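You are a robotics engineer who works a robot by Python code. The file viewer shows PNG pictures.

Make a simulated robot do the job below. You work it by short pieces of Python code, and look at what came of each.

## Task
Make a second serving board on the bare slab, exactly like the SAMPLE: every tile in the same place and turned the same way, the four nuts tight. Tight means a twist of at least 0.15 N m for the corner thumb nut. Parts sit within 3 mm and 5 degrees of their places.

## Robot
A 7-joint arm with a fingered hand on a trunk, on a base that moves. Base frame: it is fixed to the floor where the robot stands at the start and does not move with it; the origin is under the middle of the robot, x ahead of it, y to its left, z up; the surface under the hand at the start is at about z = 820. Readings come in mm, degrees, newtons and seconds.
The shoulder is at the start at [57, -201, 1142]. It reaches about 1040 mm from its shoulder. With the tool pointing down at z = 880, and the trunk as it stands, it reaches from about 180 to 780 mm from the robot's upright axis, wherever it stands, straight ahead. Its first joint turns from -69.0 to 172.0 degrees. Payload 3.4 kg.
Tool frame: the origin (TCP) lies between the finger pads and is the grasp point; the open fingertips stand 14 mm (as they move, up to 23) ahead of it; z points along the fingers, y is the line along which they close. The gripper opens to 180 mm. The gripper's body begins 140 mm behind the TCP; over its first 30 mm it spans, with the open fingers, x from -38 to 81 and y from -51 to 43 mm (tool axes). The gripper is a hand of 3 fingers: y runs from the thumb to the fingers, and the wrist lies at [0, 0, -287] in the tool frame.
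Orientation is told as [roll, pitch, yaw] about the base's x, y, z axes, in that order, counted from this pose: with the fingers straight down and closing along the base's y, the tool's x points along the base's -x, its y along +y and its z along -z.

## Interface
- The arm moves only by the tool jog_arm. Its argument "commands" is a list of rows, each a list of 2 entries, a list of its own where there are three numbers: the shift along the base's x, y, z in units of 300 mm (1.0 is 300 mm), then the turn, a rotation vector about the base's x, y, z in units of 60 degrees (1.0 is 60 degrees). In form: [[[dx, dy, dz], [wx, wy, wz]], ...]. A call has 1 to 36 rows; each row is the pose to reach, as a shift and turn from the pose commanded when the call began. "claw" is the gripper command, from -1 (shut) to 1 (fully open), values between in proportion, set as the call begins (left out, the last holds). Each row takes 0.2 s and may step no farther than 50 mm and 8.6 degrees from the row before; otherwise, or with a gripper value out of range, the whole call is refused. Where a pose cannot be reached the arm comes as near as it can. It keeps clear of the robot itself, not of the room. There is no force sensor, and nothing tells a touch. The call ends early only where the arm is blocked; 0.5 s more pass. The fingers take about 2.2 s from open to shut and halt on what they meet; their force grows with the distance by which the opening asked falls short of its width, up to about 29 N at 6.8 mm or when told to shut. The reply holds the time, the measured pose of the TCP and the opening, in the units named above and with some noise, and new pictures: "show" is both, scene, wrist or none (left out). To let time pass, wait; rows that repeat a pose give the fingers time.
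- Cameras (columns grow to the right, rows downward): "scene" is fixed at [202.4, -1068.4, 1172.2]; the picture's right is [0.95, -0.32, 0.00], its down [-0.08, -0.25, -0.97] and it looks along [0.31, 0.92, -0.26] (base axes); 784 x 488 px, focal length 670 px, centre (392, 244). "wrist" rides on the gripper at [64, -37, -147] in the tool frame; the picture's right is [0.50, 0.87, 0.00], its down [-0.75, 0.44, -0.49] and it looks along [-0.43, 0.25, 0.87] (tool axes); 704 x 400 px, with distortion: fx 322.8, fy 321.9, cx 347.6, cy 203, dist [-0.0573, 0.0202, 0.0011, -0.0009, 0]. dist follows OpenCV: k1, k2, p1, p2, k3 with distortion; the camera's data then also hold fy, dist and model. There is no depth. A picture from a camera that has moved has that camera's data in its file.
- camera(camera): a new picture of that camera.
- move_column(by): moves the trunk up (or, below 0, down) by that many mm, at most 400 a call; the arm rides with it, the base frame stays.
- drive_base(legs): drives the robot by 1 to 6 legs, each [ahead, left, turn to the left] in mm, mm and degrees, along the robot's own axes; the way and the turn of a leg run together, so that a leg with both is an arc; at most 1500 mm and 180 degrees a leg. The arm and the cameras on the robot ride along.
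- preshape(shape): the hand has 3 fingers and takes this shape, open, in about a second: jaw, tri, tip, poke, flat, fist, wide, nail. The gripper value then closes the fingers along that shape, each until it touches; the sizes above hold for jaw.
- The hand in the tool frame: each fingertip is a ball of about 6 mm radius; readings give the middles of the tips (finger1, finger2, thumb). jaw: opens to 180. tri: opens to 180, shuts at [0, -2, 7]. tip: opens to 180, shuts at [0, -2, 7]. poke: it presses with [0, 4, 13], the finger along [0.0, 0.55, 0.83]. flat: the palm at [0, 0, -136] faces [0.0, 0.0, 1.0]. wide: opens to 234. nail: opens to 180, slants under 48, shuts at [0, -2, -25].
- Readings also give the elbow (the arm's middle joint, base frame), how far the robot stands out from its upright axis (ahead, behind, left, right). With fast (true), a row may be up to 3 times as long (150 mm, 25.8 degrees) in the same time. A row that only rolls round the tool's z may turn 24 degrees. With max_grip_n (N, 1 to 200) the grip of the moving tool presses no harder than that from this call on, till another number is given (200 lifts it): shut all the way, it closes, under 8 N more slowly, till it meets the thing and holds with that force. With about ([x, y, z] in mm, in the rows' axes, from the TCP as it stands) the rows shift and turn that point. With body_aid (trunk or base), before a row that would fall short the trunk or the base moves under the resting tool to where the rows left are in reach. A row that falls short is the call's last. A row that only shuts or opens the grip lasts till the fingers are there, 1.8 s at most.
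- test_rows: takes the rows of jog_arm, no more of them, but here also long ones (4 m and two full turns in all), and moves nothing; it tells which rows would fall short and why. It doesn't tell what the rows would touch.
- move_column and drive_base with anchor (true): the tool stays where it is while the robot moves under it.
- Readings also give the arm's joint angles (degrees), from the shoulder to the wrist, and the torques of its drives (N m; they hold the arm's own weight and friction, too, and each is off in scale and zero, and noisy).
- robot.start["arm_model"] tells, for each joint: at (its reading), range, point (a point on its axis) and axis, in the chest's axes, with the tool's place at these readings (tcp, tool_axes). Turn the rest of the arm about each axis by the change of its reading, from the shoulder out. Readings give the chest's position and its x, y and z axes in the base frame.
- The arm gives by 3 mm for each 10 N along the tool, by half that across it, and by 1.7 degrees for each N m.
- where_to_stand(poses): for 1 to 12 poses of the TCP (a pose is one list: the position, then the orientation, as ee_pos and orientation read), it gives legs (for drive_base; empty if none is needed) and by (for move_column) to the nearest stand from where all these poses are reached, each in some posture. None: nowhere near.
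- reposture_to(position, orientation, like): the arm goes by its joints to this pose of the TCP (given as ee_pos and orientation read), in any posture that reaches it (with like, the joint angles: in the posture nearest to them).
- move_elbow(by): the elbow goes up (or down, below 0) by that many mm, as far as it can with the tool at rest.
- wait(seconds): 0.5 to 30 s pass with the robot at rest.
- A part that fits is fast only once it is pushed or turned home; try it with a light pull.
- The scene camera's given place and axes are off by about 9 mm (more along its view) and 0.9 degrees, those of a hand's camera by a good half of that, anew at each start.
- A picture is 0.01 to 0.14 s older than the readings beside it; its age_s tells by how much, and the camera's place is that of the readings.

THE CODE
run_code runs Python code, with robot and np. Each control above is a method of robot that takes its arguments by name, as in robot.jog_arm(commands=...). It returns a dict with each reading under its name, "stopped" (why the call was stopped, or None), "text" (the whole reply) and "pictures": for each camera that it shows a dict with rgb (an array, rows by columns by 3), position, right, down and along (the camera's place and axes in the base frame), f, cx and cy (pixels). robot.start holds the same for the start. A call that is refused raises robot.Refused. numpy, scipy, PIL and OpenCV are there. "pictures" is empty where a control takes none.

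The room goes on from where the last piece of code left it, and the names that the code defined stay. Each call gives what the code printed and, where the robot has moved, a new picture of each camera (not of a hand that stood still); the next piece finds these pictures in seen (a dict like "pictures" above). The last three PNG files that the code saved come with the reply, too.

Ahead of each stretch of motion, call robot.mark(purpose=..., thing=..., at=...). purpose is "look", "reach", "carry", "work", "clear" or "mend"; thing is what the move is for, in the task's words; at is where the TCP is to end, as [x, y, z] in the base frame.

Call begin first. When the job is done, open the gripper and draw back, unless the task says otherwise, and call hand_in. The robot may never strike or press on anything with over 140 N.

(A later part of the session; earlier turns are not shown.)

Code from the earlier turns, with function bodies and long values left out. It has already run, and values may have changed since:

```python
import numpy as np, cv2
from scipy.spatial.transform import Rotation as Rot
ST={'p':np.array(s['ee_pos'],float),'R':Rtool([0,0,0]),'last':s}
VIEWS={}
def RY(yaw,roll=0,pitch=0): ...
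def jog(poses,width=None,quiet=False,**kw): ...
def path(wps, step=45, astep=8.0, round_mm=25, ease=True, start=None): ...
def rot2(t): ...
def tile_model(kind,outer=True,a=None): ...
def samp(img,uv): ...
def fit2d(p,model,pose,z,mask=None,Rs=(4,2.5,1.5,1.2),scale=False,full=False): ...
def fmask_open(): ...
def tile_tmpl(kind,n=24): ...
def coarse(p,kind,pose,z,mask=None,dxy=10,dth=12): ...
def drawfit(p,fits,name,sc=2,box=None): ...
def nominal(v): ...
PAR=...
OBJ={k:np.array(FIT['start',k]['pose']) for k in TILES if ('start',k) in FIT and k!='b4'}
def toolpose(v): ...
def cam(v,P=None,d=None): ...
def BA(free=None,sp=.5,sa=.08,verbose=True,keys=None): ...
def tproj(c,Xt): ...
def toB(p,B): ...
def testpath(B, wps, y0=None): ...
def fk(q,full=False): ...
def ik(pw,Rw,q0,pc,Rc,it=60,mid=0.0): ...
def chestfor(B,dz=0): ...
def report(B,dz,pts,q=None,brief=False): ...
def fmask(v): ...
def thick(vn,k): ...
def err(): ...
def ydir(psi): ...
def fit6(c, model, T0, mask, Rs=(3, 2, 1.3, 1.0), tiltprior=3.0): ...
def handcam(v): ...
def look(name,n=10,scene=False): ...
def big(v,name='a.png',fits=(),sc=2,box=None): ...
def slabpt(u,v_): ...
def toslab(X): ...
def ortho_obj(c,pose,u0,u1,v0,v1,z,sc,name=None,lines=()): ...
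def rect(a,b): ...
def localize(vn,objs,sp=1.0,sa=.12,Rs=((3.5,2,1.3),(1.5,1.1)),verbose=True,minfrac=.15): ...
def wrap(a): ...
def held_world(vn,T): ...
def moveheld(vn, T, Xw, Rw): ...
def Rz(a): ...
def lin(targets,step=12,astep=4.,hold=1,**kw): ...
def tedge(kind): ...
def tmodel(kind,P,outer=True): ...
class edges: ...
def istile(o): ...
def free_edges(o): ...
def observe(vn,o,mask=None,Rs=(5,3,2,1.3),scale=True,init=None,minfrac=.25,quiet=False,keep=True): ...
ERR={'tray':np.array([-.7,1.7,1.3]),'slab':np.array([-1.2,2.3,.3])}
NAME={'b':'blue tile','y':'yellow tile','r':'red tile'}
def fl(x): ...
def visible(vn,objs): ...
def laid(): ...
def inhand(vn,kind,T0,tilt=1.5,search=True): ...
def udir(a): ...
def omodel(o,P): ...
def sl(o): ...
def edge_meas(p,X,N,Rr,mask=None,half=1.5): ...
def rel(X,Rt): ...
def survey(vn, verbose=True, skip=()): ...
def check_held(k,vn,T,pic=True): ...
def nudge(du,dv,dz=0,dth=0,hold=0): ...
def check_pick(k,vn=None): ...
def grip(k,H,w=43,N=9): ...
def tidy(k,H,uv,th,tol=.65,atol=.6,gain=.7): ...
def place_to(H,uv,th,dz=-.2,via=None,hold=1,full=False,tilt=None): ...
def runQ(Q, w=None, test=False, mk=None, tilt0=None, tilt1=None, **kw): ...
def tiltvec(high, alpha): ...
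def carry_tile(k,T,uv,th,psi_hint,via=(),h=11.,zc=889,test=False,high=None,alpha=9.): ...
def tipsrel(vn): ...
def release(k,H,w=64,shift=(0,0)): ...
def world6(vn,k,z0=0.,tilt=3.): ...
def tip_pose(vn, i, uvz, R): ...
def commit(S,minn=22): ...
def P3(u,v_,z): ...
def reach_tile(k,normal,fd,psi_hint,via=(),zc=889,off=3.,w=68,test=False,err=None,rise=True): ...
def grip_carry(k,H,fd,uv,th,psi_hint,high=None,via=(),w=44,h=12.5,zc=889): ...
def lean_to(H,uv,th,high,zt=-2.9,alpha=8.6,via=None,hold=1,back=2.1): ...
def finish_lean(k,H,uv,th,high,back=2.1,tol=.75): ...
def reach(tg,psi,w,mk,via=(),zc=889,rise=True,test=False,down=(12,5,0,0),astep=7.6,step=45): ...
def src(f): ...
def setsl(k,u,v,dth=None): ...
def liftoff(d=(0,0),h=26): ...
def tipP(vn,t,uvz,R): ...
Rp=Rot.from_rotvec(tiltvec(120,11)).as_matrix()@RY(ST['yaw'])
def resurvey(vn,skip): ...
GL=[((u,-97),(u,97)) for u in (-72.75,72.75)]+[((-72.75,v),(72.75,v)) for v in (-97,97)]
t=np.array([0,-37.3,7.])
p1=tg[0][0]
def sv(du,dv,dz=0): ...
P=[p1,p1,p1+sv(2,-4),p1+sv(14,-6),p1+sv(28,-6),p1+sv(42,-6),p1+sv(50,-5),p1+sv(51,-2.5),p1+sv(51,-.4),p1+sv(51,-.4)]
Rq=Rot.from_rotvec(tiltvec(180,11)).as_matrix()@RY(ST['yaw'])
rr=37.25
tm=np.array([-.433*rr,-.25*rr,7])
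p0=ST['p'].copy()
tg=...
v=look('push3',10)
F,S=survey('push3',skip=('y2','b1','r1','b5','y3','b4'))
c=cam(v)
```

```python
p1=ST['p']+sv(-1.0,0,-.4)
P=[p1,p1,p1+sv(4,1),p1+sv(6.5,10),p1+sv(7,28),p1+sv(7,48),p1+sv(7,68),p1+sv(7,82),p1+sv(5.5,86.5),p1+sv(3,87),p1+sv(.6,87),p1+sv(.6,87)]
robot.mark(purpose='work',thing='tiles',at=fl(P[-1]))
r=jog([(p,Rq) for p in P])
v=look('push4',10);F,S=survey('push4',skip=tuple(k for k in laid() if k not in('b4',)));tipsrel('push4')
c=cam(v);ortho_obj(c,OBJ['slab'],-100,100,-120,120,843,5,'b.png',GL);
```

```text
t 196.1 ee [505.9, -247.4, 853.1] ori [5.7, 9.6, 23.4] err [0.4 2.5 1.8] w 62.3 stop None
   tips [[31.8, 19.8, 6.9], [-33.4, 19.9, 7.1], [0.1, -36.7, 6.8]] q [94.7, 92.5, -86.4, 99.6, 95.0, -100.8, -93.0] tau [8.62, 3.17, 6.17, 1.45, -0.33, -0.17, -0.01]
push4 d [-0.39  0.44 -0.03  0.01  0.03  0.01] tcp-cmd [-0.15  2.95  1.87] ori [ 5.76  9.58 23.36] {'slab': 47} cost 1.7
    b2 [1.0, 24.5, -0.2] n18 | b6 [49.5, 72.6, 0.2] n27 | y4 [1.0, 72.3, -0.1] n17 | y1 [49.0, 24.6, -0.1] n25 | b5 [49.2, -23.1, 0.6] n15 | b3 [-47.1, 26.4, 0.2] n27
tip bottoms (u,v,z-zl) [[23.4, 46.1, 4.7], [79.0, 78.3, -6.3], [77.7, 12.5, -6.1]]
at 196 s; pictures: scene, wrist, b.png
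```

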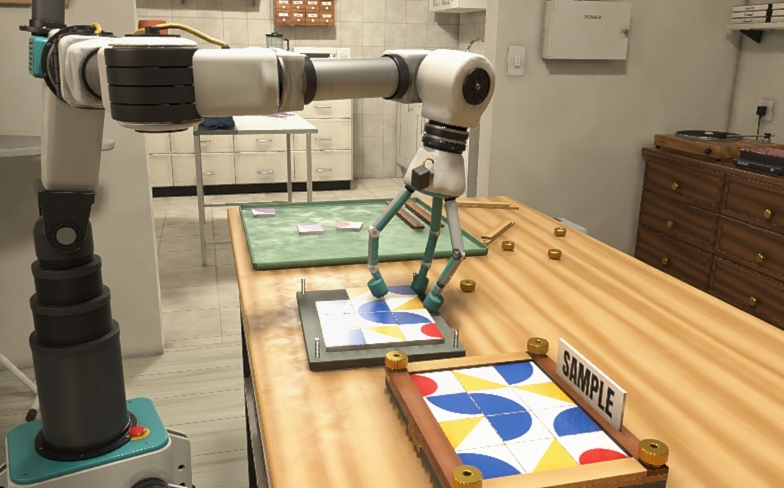

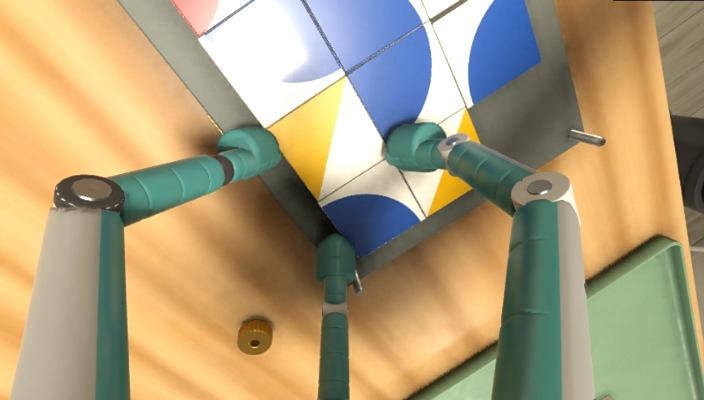

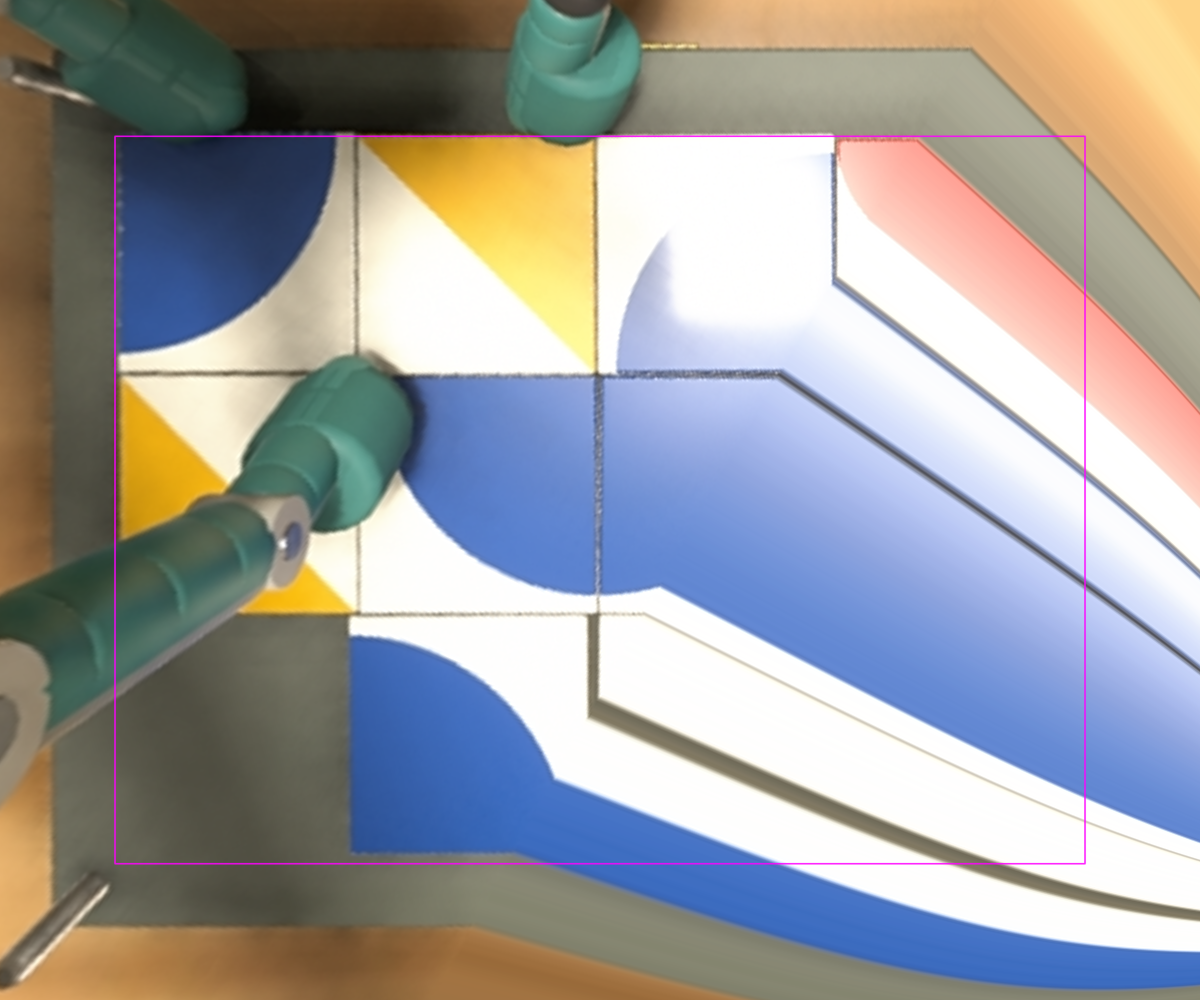

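```python
r=nudge(-2.3,0,0,0.7,hold=1)
v=look('push5',10);F,S=survey('push5',skip=tuple(k for k in laid() if k not in('b4',)));tipsrel('push5')
c=cam(v);ortho_obj(c,OBJ['slab'],-100,100,-120,120,843,5,'b.png',GL);
```

```text
t 196.8 ee [504.5, -247.8, 853.1] ori [5.7, 9.5, 23.8] err [1.3 1.9 1.8] w 62.3 stop None
   tips [[31.8, 19.8, 6.9], [-33.4, 19.9, 7.1], [0.1, -36.7, 6.8]] q [94.6, 92.8, -86.4, 100.1, 95.0, -100.7, -93.4] tau [8.73, 2.95, 6.56, 1.9, -0.46, -0.06, -0.09]
push5 d [-0.95  0.76 -0.27  0.04  0.04 -0.01] tcp-cmd [0.   2.78 1.51] ori [ 5.78  9.54 23.85] {'slab': 48} cost 2.4
    b2 [-0.7, 24.5, -0.7] n18 | b6 [47.5, 72.9, -0.1] n27 | y4 [-0.7, 72.5, -0.1] n18 | y1 [47.2, 24.8, -0.6] n25 | b5 [49.1, -23.2, 0.5] n16 | b3 [-48.6, 26.4, -0.3] n28
tip bottoms (u,v,z-zl) [[21.2, 45.6, 4.3], [76.6, 78.3, -6.7], [75.9, 12.5, -6.4]]
at 197 s; pictures: scene, wrist, b.png
```

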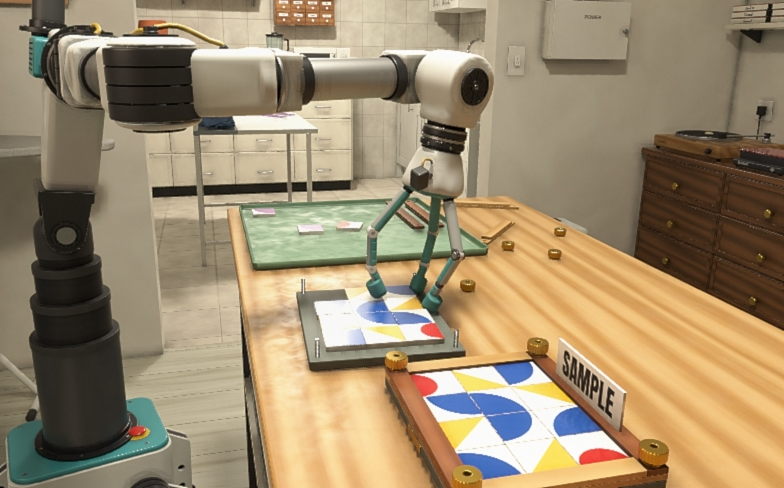

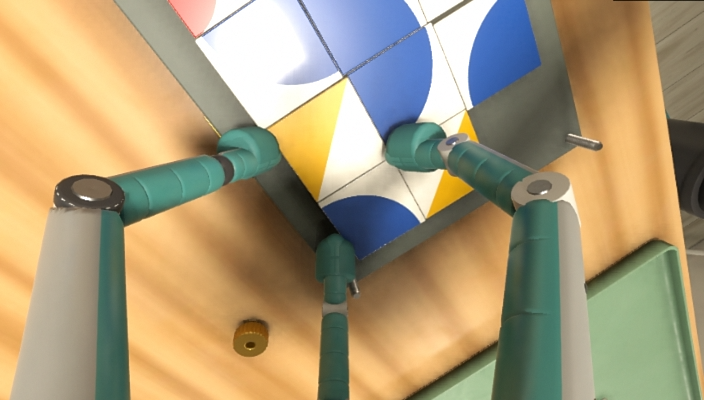

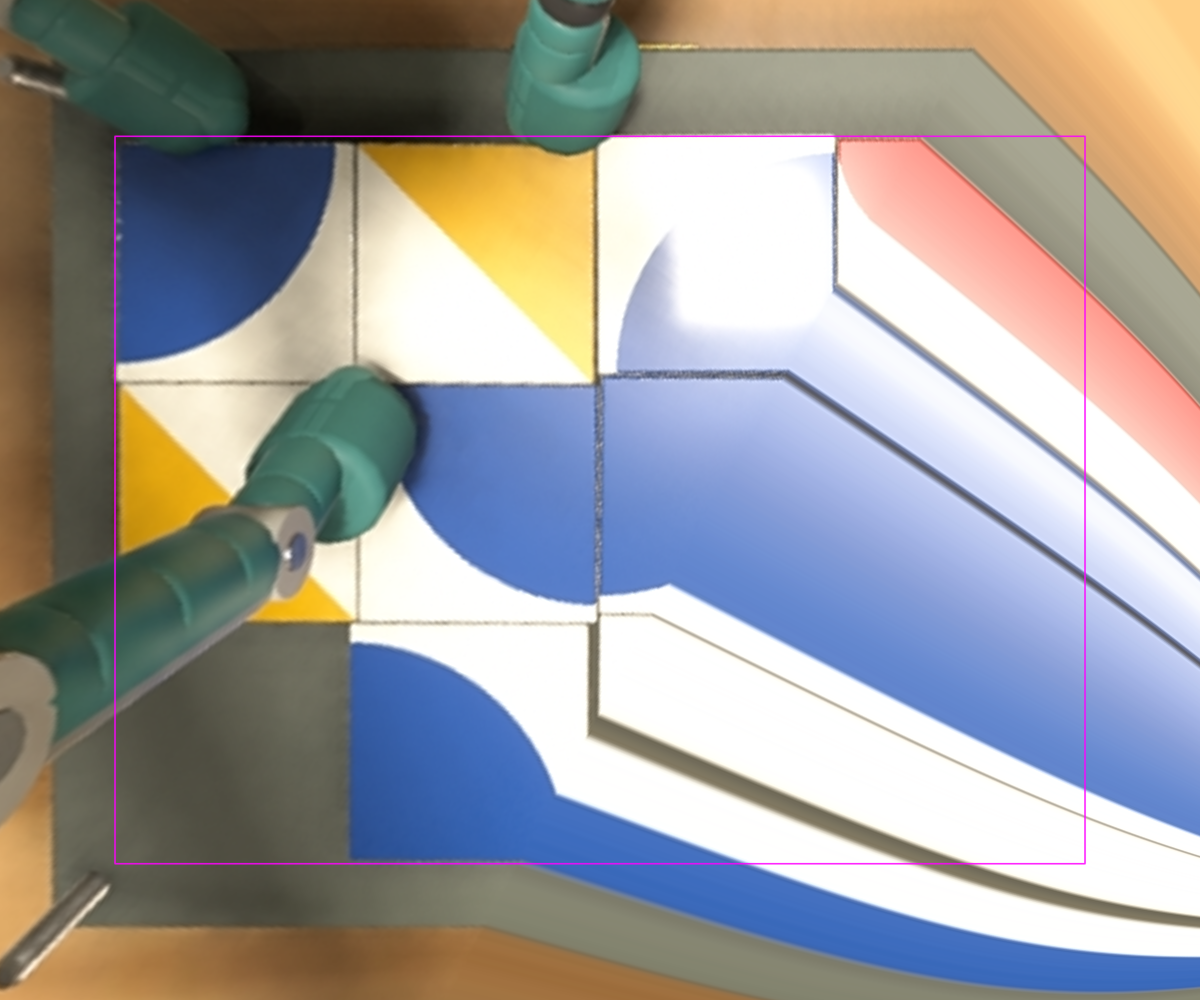

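```python
commit(S,16)
p1=ST['p'].copy();R1=ST['R']
P=[p1+sv(3,-1),p1+sv(5,-12),p1+sv(5.5,-26),p1+sv(5,-35),p1+sv(3,-36),p1+sv(.8,-36),p1+sv(.8,-36)]
robot.mark(purpose='work',thing='tiles',at=fl(P[-1]))
r=jog([(p,R1) for p in P])
v=look('push6',10);F,S=survey('push6',skip=('b5','b1','y3','r1','y2'));tipsrel('push6')
c=cam(v);ortho_obj(c,OBJ['slab'],-100,100,-120,120,843,5,'b.png',GL);
```

```text
t 198.3 ee [501.0, -283.1, 852.0] ori [5.7, 9.5, 23.8] err [1.1 2.4 0.7] w 63.1 stop None
   tips [[31.8, 19.8, 6.9], [-31.3, 19.1, 6.8], [0.6, -38.1, 6.3]] q [93.6, 93.5, -85.8, 95.4, 93.9, -100.7, -98.9] tau [7.37, 3.87, 6.44, 1.39, -0.52, -0.16, 0.06]
push6 d [-0.38  0.26 -0.38  0.14  0.17  0.  ] tcp-cmd [0.39 2.76 0.2 ] ori [ 5.91  9.56 23.87] {'slab': 52, 'b2': 12, 'b6': 31, 'y4': 18, 'y1': 25, 'b3': 31} cost 34.7
    b6 [47.4, 72.8, -0.2] n31 | y4 [-0.8, 72.4, -0.1] n18 | y1 [47.3, 24.9, -0.5] n25 | b5 [48.6, -23.8, -0.6] n26 | b3 [-48.8, 26.4, -0.4] n31
tip bottoms (u,v,z-zl) [[22.4, 9.7, 3.1], [76.4, 40.6, -7.4], [77.4, -24.9, -7.4]]
at 198 s; pictures: scene, wrist, b.png
```

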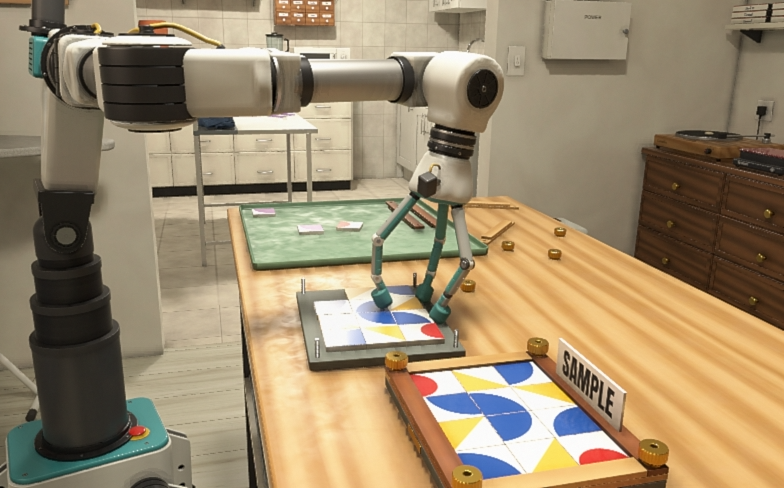

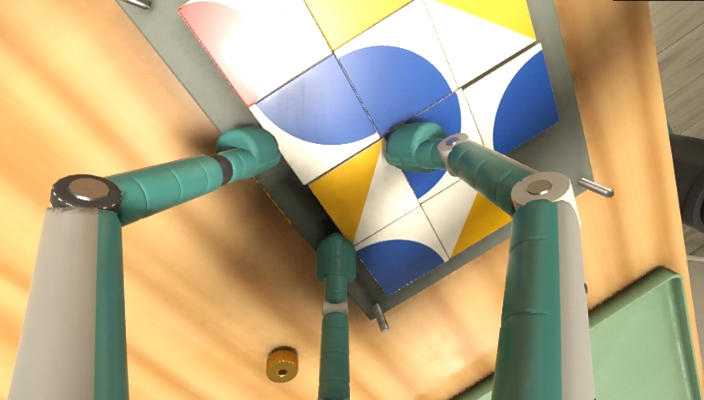

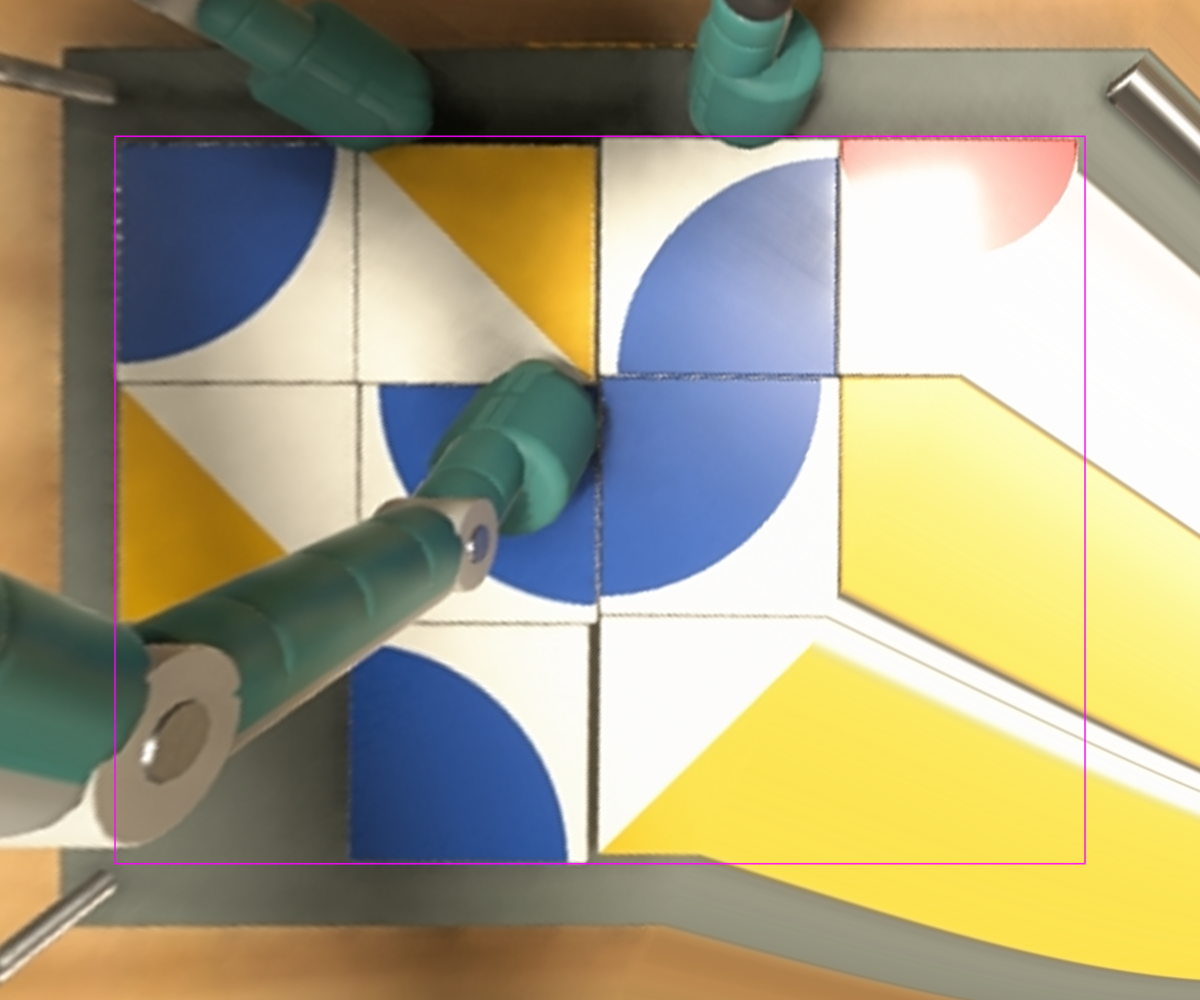

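```python
commit(S,16)
robot.mark(purpose='reach',thing=NAME['r'],at=fl(np.r_[OBJ['r2'][:2],838]))
p0=ST['p'].copy();R1=ST['R'];psi=95.9;nrm=OBJ['r2'][2]-90;psi=95+wrap(nrm+30-95)
tg=np.r_[OBJ['r2'][:2]-3*udir(nrm),PAR['zy']+4.6]-ERR['tray']
y=ST['yaw'];pa=p0+sv(4,0,24)
wps=[(np.r_[pa[:2]+[2,12],892],y+3),(np.r_[520,-100,892],y+28),(np.r_[tg[:2],884],psi),(tg+[0,0,22],psi)]
Q=path(wps,round_mm=16,start=(pa,y),astep=7.6)
Q=np.vstack([np.r_[p0+sv(2.5,0,3),y],np.r_[p0+sv(4,0,12),y],np.r_[pa,y],Q]+[np.r_[tg+[0,0,d],psi] for d in (12,5,0,0)])
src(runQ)
r=runQ(Q,68,False,('reach',NAME['r'],tg))
H=check_pick('r2');big(VIEWS['pk_r2'],fits=[H])
```

```text
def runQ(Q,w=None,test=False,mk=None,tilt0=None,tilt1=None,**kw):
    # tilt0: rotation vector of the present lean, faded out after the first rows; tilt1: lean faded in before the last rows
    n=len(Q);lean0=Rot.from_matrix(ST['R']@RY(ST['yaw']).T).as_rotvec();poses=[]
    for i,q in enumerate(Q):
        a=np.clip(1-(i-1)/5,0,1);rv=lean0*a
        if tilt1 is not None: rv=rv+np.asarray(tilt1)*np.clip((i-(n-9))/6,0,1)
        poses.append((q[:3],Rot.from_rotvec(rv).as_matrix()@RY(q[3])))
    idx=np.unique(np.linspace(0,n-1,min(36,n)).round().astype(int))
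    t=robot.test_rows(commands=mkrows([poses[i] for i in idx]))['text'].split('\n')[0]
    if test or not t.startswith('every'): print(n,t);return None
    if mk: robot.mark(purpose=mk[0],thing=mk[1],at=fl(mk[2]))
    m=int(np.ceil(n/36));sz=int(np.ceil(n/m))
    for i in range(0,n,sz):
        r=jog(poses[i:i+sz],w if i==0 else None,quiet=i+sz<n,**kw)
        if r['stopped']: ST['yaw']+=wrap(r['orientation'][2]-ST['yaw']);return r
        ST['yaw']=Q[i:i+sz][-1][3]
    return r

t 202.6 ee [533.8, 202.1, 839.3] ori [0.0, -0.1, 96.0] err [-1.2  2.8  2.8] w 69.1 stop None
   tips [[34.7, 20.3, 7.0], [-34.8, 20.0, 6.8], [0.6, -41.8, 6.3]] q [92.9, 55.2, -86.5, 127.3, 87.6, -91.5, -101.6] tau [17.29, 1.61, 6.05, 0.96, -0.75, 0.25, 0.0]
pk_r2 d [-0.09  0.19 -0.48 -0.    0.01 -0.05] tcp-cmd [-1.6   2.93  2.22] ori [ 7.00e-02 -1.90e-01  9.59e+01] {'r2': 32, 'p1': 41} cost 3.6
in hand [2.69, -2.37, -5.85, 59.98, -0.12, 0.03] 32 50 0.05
at 203 s; pictures: scene, wrist, a.png
```

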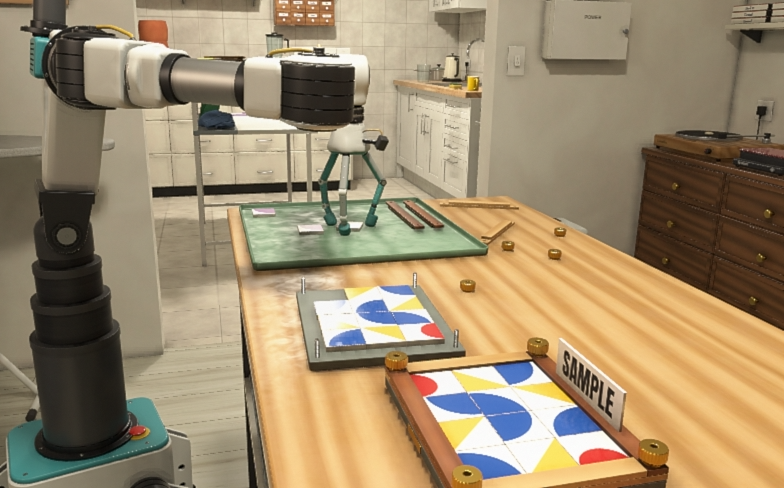

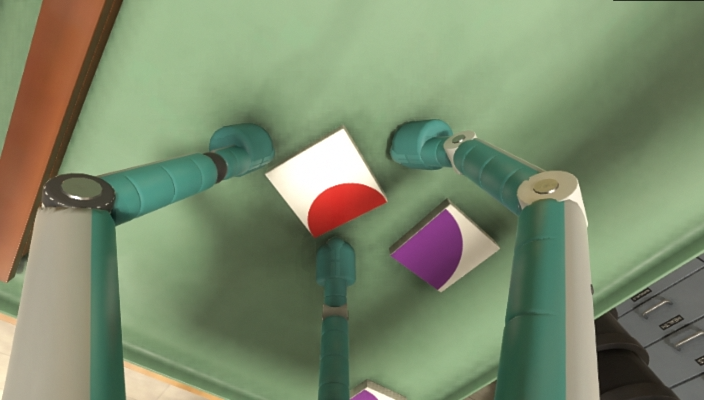

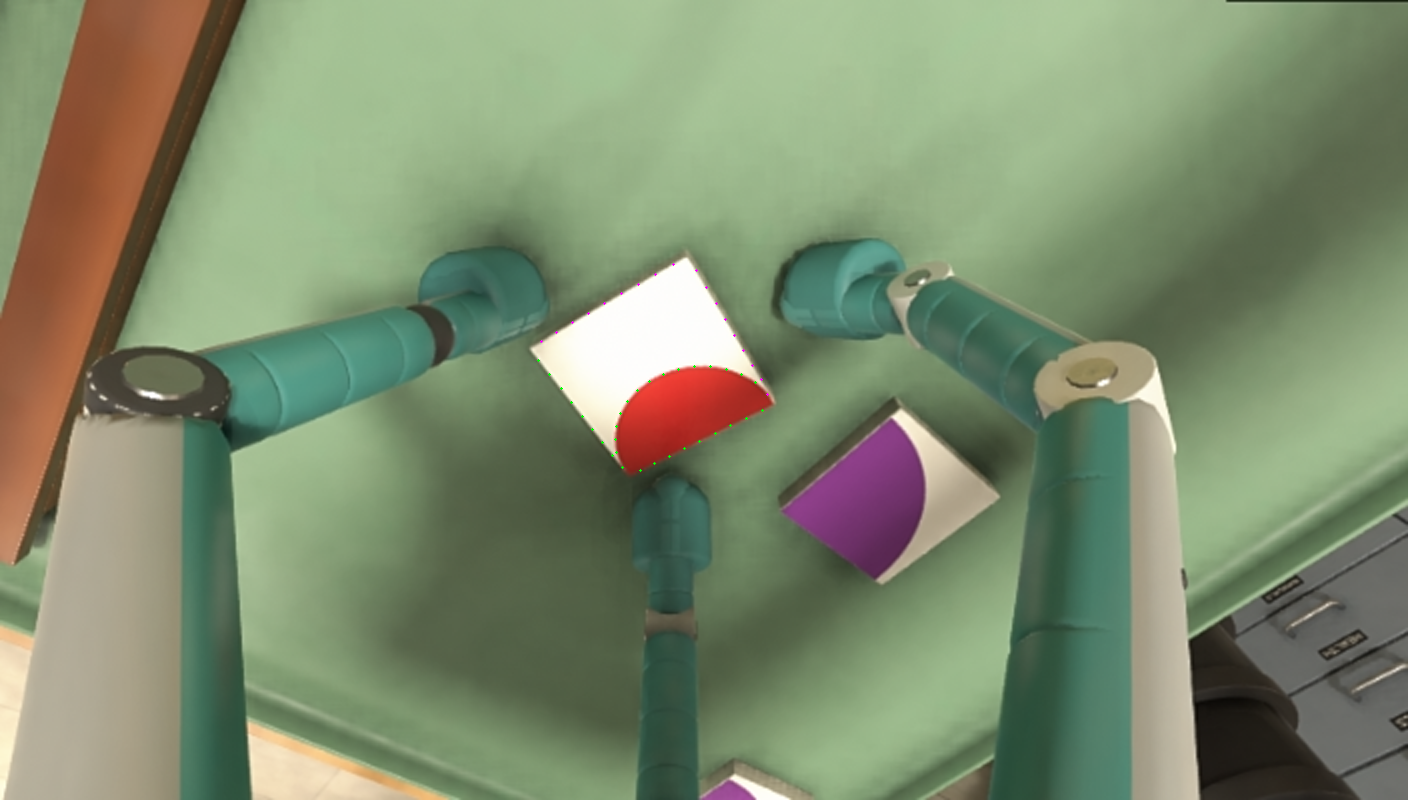

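```python
r=jog([(ST['p']+[0,0,-1.3],ST['R'])])
ERR['slab']=np.array([-3.2,2.2,1.0])
uv=(-49.6,75.2)
H=grip_carry('r2',H,-30,(uv[0]-0.8,uv[1]+1.8),90,23,high=-90,via=[(505,40),(450,-110)])
```

```text
t 203.0 ee [534.2, 202.5, 839.0] ori [0.0, -0.2, 96.0] err [-0.8  3.2  3.8] w 69.2 stop None
   tips [[34.7, 20.3, 7.0], [-34.2, 21.2, 6.3], [0.6, -41.8, 6.3]] q [92.8, 55.1, -86.5, 127.2, 87.6, -91.4, -101.7] tau [16.43, 1.36, 5.76, 1.03, -0.55, 0.32, 0.02]
t 204.3 ee [534.4, 201.7, 837.7] ori [0.1, -0.2, 95.8] err [-0.6  2.4  2.5] w 51.7 stop None
   tips [[23.1, 13.8, 5.9], [-27.4, 17.8, 7.0], [0.1, -31.0, 6.9]] q [92.7, 55.2, -86.5, 127.1, 87.6, -91.3, -101.8] tau [16.68, 2.67, 5.27, 2.32, -0.52, -0.21, 0.05]
in hand [2.0, 0.15, -4.7, 61.47, -0.18, 0.09] 29 50 0.06
pad depth [1.5 2.4 1.7]
t 208.2 ee [397.3, -201.9, 861.6] ori [-7.8, 4.6, 23.2] err [-1.2  2.2  1.6] w 51.2 stop None
   tips [[23.1, 13.8, 5.9], [-27.9, 15.9, 7.7], [0.1, -31.7, 7.3]] q [94.8, 112.2, -88.1, 136.5, 83.6, -95.5, -77.3] tau [2.03, 1.36, 5.39, 1.63, -0.8, -0.09, 0.0]
hp_r2 d [ 0.19  0.17 -0.36 -0.48  0.19  0.17] tcp-cmd [-1.23  2.34  1.08] ori [-8.07  4.99 23.31] {'slab': 45, 'b2': 11, 'b6': 32, 'b1': 14, 'y4': 20, 'y1': 12, 'b5': 30, 'r1': 16, 'y3': 13, 'b3': 18} cost 343.1
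    b6 [47.1, 73.3, 0.2] n32 | y4 [-0.7, 72.6, 0.2] n20 | b5 [49.1, -23.6, -0.0] n30 | r1 [50.3, -72.3, 0.8] n16 | b3 [-48.3, 26.7, 0.1] n18
in hand [2.59, -0.47, -5.1, 60.37, -0.78, 0.91] 29 50 0.09
held at [-48.66  77.14  12.89  90.65] tilt [ 1.87 10.41]
tip bottoms (u,v,z-zl) [[-78.0, 76.4, 6.3], [-35.1, 103.2, -0.2], [-35.3, 48.8, 9.3]]
at 208 s; pictures: scene, wrist, a.png
```

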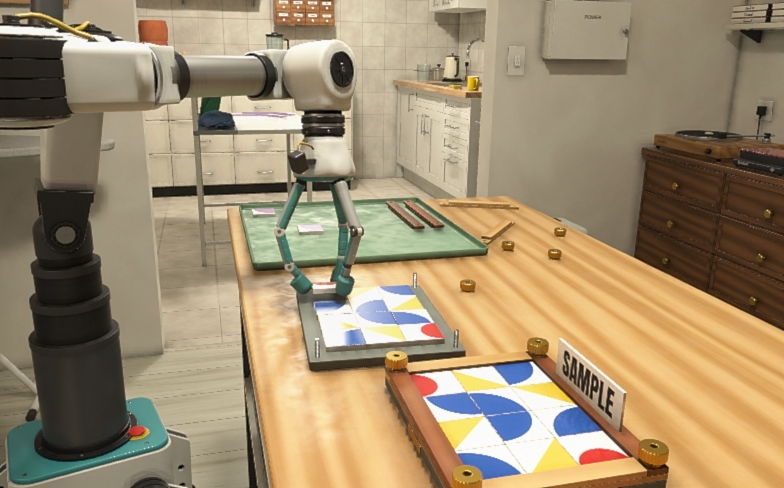

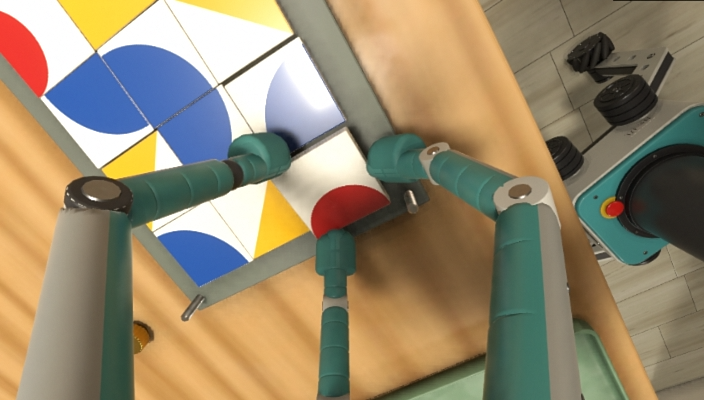

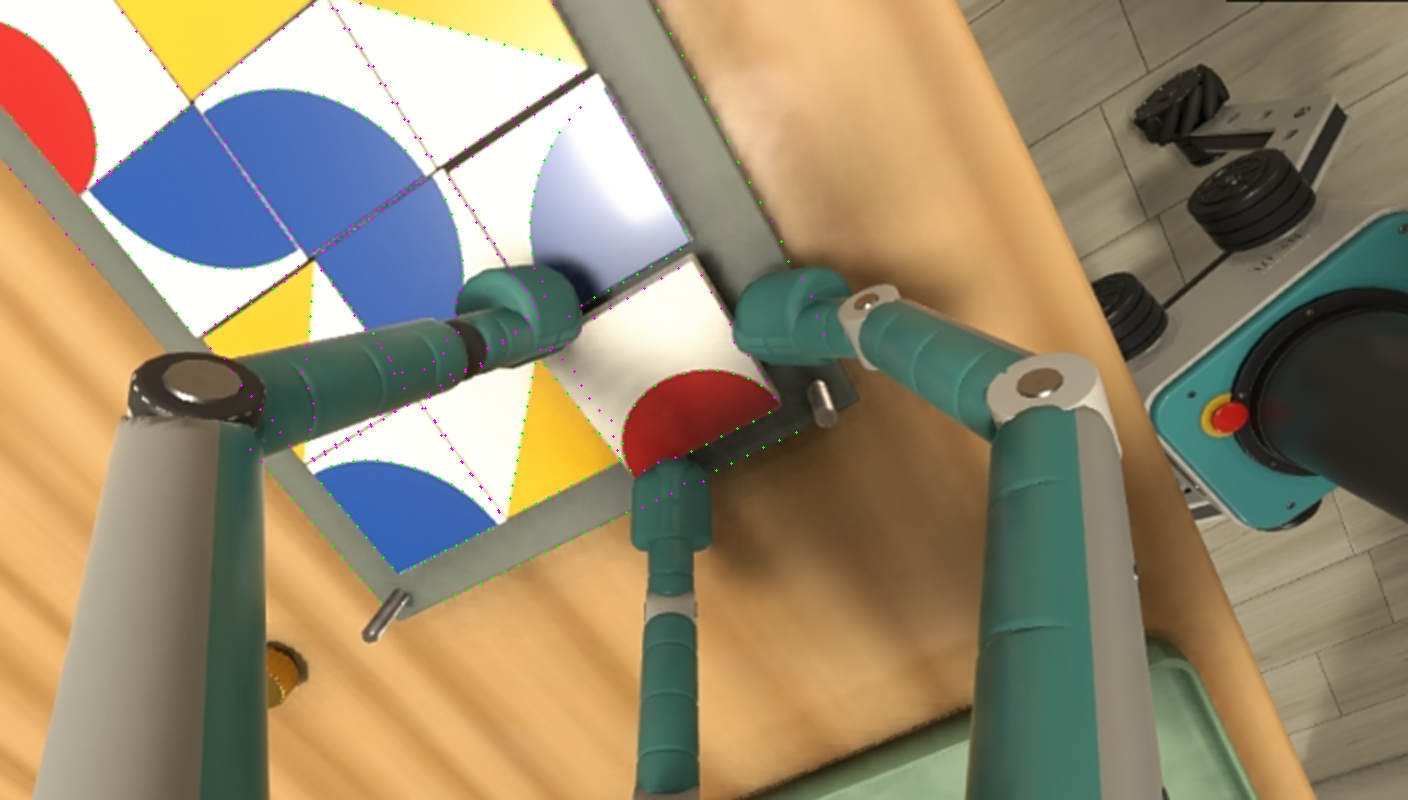

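```python
for k,q in dict(r1=(48.4,-71.7,.2),y2=(.5,-72.5,.1),b1=(.6,-24,0),y3=(-47.3,-24.3,-.5),b4=(-47.8,-72.8,-.3),b2=(-.7,24.5,-.6),b5=(48.6,-23.8,-.5)).items(): setsl(k,*q)
VIEWS['hp_r2']['d']=np.zeros(6);F,S=survey('hp_r2');X,Rt=held_world('hp_r2',H['T']);print(rel(X,Rt))
uv=(-49.3,75.2)
r=lean_to(H,uv,90,-90,via=np.array([-1.3,0.4,3.5]),back=1.7)
H=check_held('r2','pl_r2',H['T']);tipsrel('pl_r2');e=finish_lean('r2',H,uv,90,-90,back=1.7)
```

```text
hp_r2 d [ 0.   -0.31  0.2   0.29  0.2   0.12] tcp-cmd [-1.42  1.87  1.64] ori [-7.36  4.7  23.32] {'slab': 52, 'b2': 11, 'b6': 32, 'b1': 14, 'y4': 20, 'y1': 12, 'b5': 29, 'r1': 16, 'y3': 13, 'b3': 18} cost 213.7
    b6 [47.2, 73.1, -0.3] n32 | y4 [-0.5, 72.5, 0.1] n20 | b5 [47.9, -23.5, -0.3] n29 | r1 [48.7, -72.1, 1.1] n16 | b3 [-48.5, 26.5, -0.1] n18
[-48.80555637  76.72116219  13.45021708  90.61346895]
z0 5.0 tips [-2.5 -6.6  0.8] aim [-49.3  76.9]
t 209.1 ee [398.5, -200.7, 854.4] ori [-6.9, 3.3, 22.8] err [0.5 3.2 2.9] w 51.2 stop None
   tips [[23.1, 13.8, 5.9], [-27.9, 15.9, 7.7], [0.1, -31.7, 7.3]] q [94.6, 113.1, -89.1, 136.4, 83.3, -93.0, -77.6] tau [1.16, 1.8, 5.69, 1.0, -0.85, 0.27, 0.01]
pl_r2 d [-0.71 -0.3  -0.31  0.24  0.18  0.12] tcp-cmd [-0.52  2.82  2.46] ori [-6.57  3.38 22.91] {'slab': 46, 'b2': 13, 'b6': 32, 'b1': 14, 'y4': 20, 'y1': 12, 'b5': 29, 'r1': 10, 'y3': 10, 'b3': 18} cost 218.7
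    b6 [47.1, 73.1, -0.3] n32 | y4 [-0.4, 72.6, 0.0] n20 | b5 [48.0, -23.5, -0.4] n29 | b3 [-48.5, 26.5, 0.3] n18
in hand [2.45, -0.43, -4.97, 60.45, -0.61, 1.04] 29 50 0.07
held at [-48.67  77.93   5.98  90.11] tilt [1.25 8.3 ]
tip bottoms (u,v,z-zl) [[-77.9, 77.5, -1.1], [-34.6, 104.2, -6.1], [-35.4, 49.4, 1.4]]
left [-0.63 -1.03 -0.11]
at 209 s; pictures: scene, wrist, a.png
```

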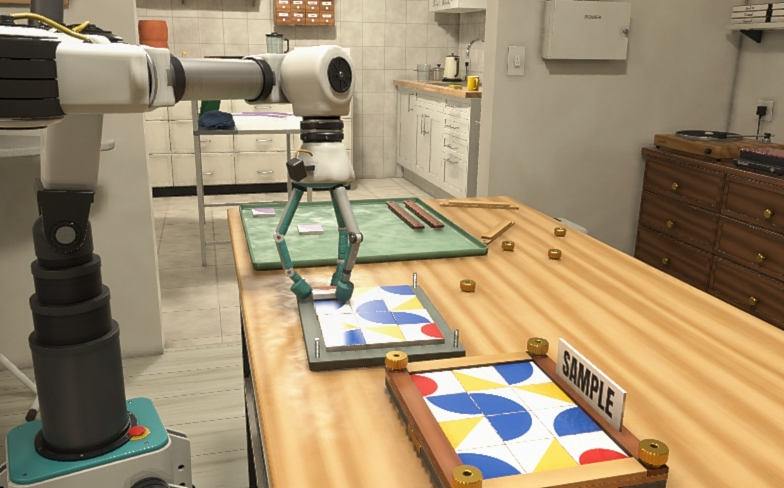

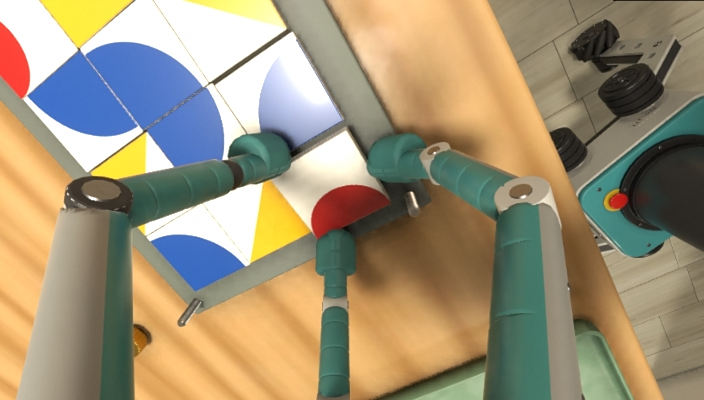

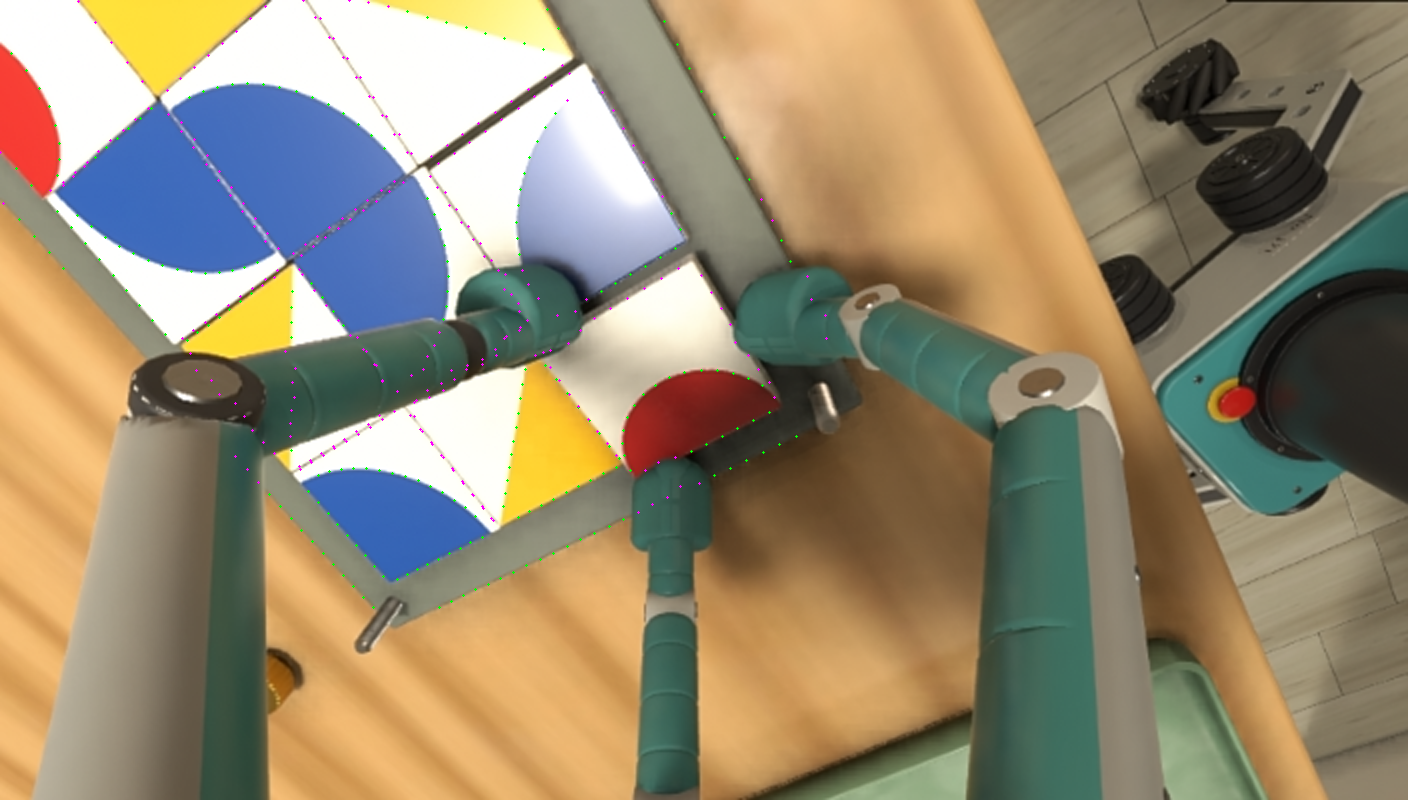

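```python
S=release('r2',H,w=62,shift=(0,-1.4));tipsrel('rl_r2')
```

```text
t 210.3 ee [398.6, -200.8, 854.6] ori [-6.9, 3.3, 22.8] err [0.6 3.1 3.1] w 61.7 stop None
   tips [[30.8, 17.8, 7.5], [-32.2, 18.6, 7.1], [0.2, -36.8, 7.6]] q [94.6, 113.1, -89.1, 136.4, 83.3, -93.0, -77.6] tau [1.65, 2.19, 5.77, 1.39, -0.71, 0.09, 0.12]
rl_r2 d [-0.62 -0.34 -0.47  0.22  0.17  0.15] tcp-cmd [-0.34  2.69  2.51] ori [-6.6   3.36 22.93] {'slab': 47, 'b2': 9, 'b6': 32, 'b1': 14, 'y4': 27, 'y1': 14, 'b5': 29, 'r1': 10, 'y3': 10, 'b3': 19} cost 218.9
    b6 [47.2, 73.1, -0.3] n32 | y4 [-0.5, 72.6, -0.1] n27 | b5 [47.9, -23.4, -0.3] n29 | b3 [-48.5, 26.5, 0.4] n19 | r2 [-48.7, 76.5, -0.2] n23
tip bottoms (u,v,z-zl) [[-86.4, 76.9, -2.6], [-32.0, 108.6, -6.0], [-32.8, 44.9, 1.7]]
at 210 s; pictures: scene, wrist, b.png
```

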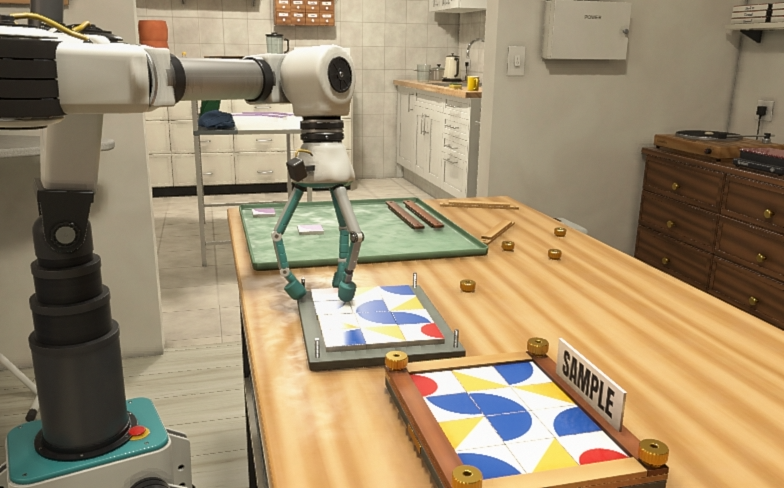

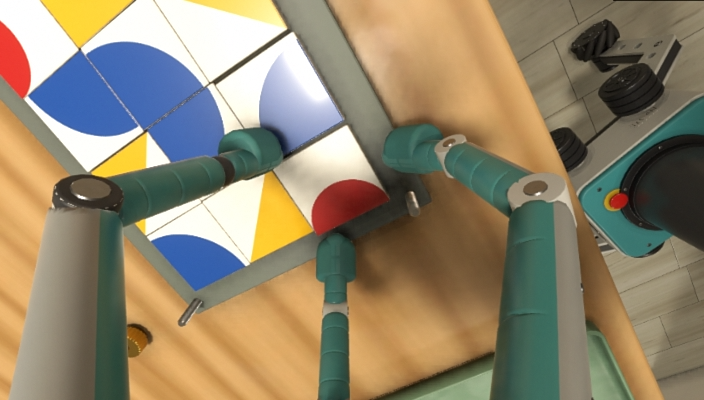

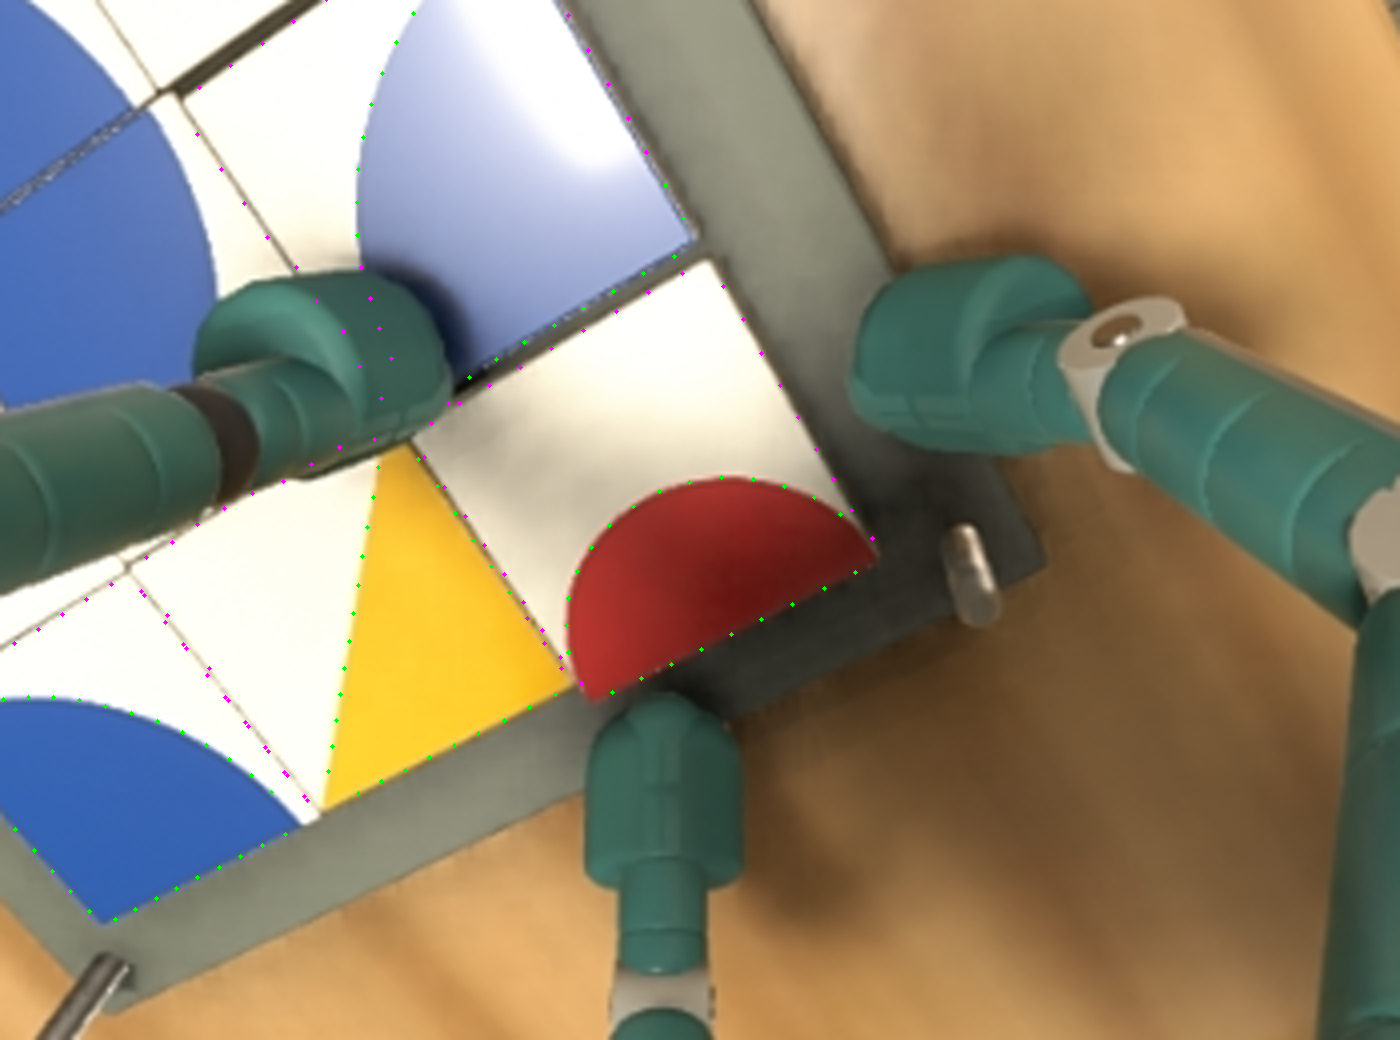

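```python
OBJ['r2']=S['r2']['pose'].copy()
Rp=Rot.from_rotvec(tiltvec(-120,11)).as_matrix()@RY(ST['yaw']);t2=np.array([-32.2,18.6,7.])
tg=[tipP('rl_r2',t2,q,Rp) for q in [(-48.5,109.5,-6.5),(-48.3,106,-6.5),(-48,103.5,-6.5),(-47.6,101.2,-6.5)]]
robot.mark(purpose='work',thing='tiles',at=fl(tg[-1][0]))
r=lin(tg,step=8,astep=3.5,hold=1)
setsl('r2',-48.5,72.6,0);setsl('b3',-48.6,24.4,0)
v=look('push7',10);F,S=survey('push7',skip=('r2','b3','y3','b4','b1','y2','r1'));tipsrel('push7')
c=cam(v);ortho_obj(c,OBJ['slab'],-100,100,-120,120,843,5,'b.png',GL);
```

```text
t 212.2 ee [381.0, -206.3, 855.7] ori [-5.3, 9.5, 22.2] err [-1.6  2.5  1.7] w 62.7 stop None
   tips [[32.0, 18.2, 7.8], [-33.7, 19.0, 7.3], [0.2, -36.8, 7.6]] q [92.9, 110.8, -87.4, 134.1, 86.7, -98.4, -77.3] tau [1.56, 3.15, 5.28, 0.89, -0.97, 0.05, -0.05]
push7 d [ 0.73 -0.03 -0.28 -0.12  0.12  0.16] tcp-cmd [-0.82  2.57  1.33] ori [-5.36  9.62 22.4 ] {'slab': 46, 'b2': 11, 'b6': 32, 'y4': 26, 'b5': 26} cost 71.0
    b6 [47.3, 73.1, -0.1] n32 | y2 [1.2, -72.1, 0.1] n23 | y4 [-0.6, 72.6, -0.0] n26 | b5 [48.5, -23.7, -0.2] n26 | y3 [-47.9, -23.3, -0.4] n18 | b3 [-48.7, 24.7, 0.2] n16 | r2 [-48.7, 72.6, -0.4] n21
tip bottoms (u,v,z-zl) [[-103.4, 70.0, 2.3], [-47.1, 102.1, -8.3], [-48.7, 37.7, 2.2]]
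at 212 s; pictures: scene, wrist, b.png
```

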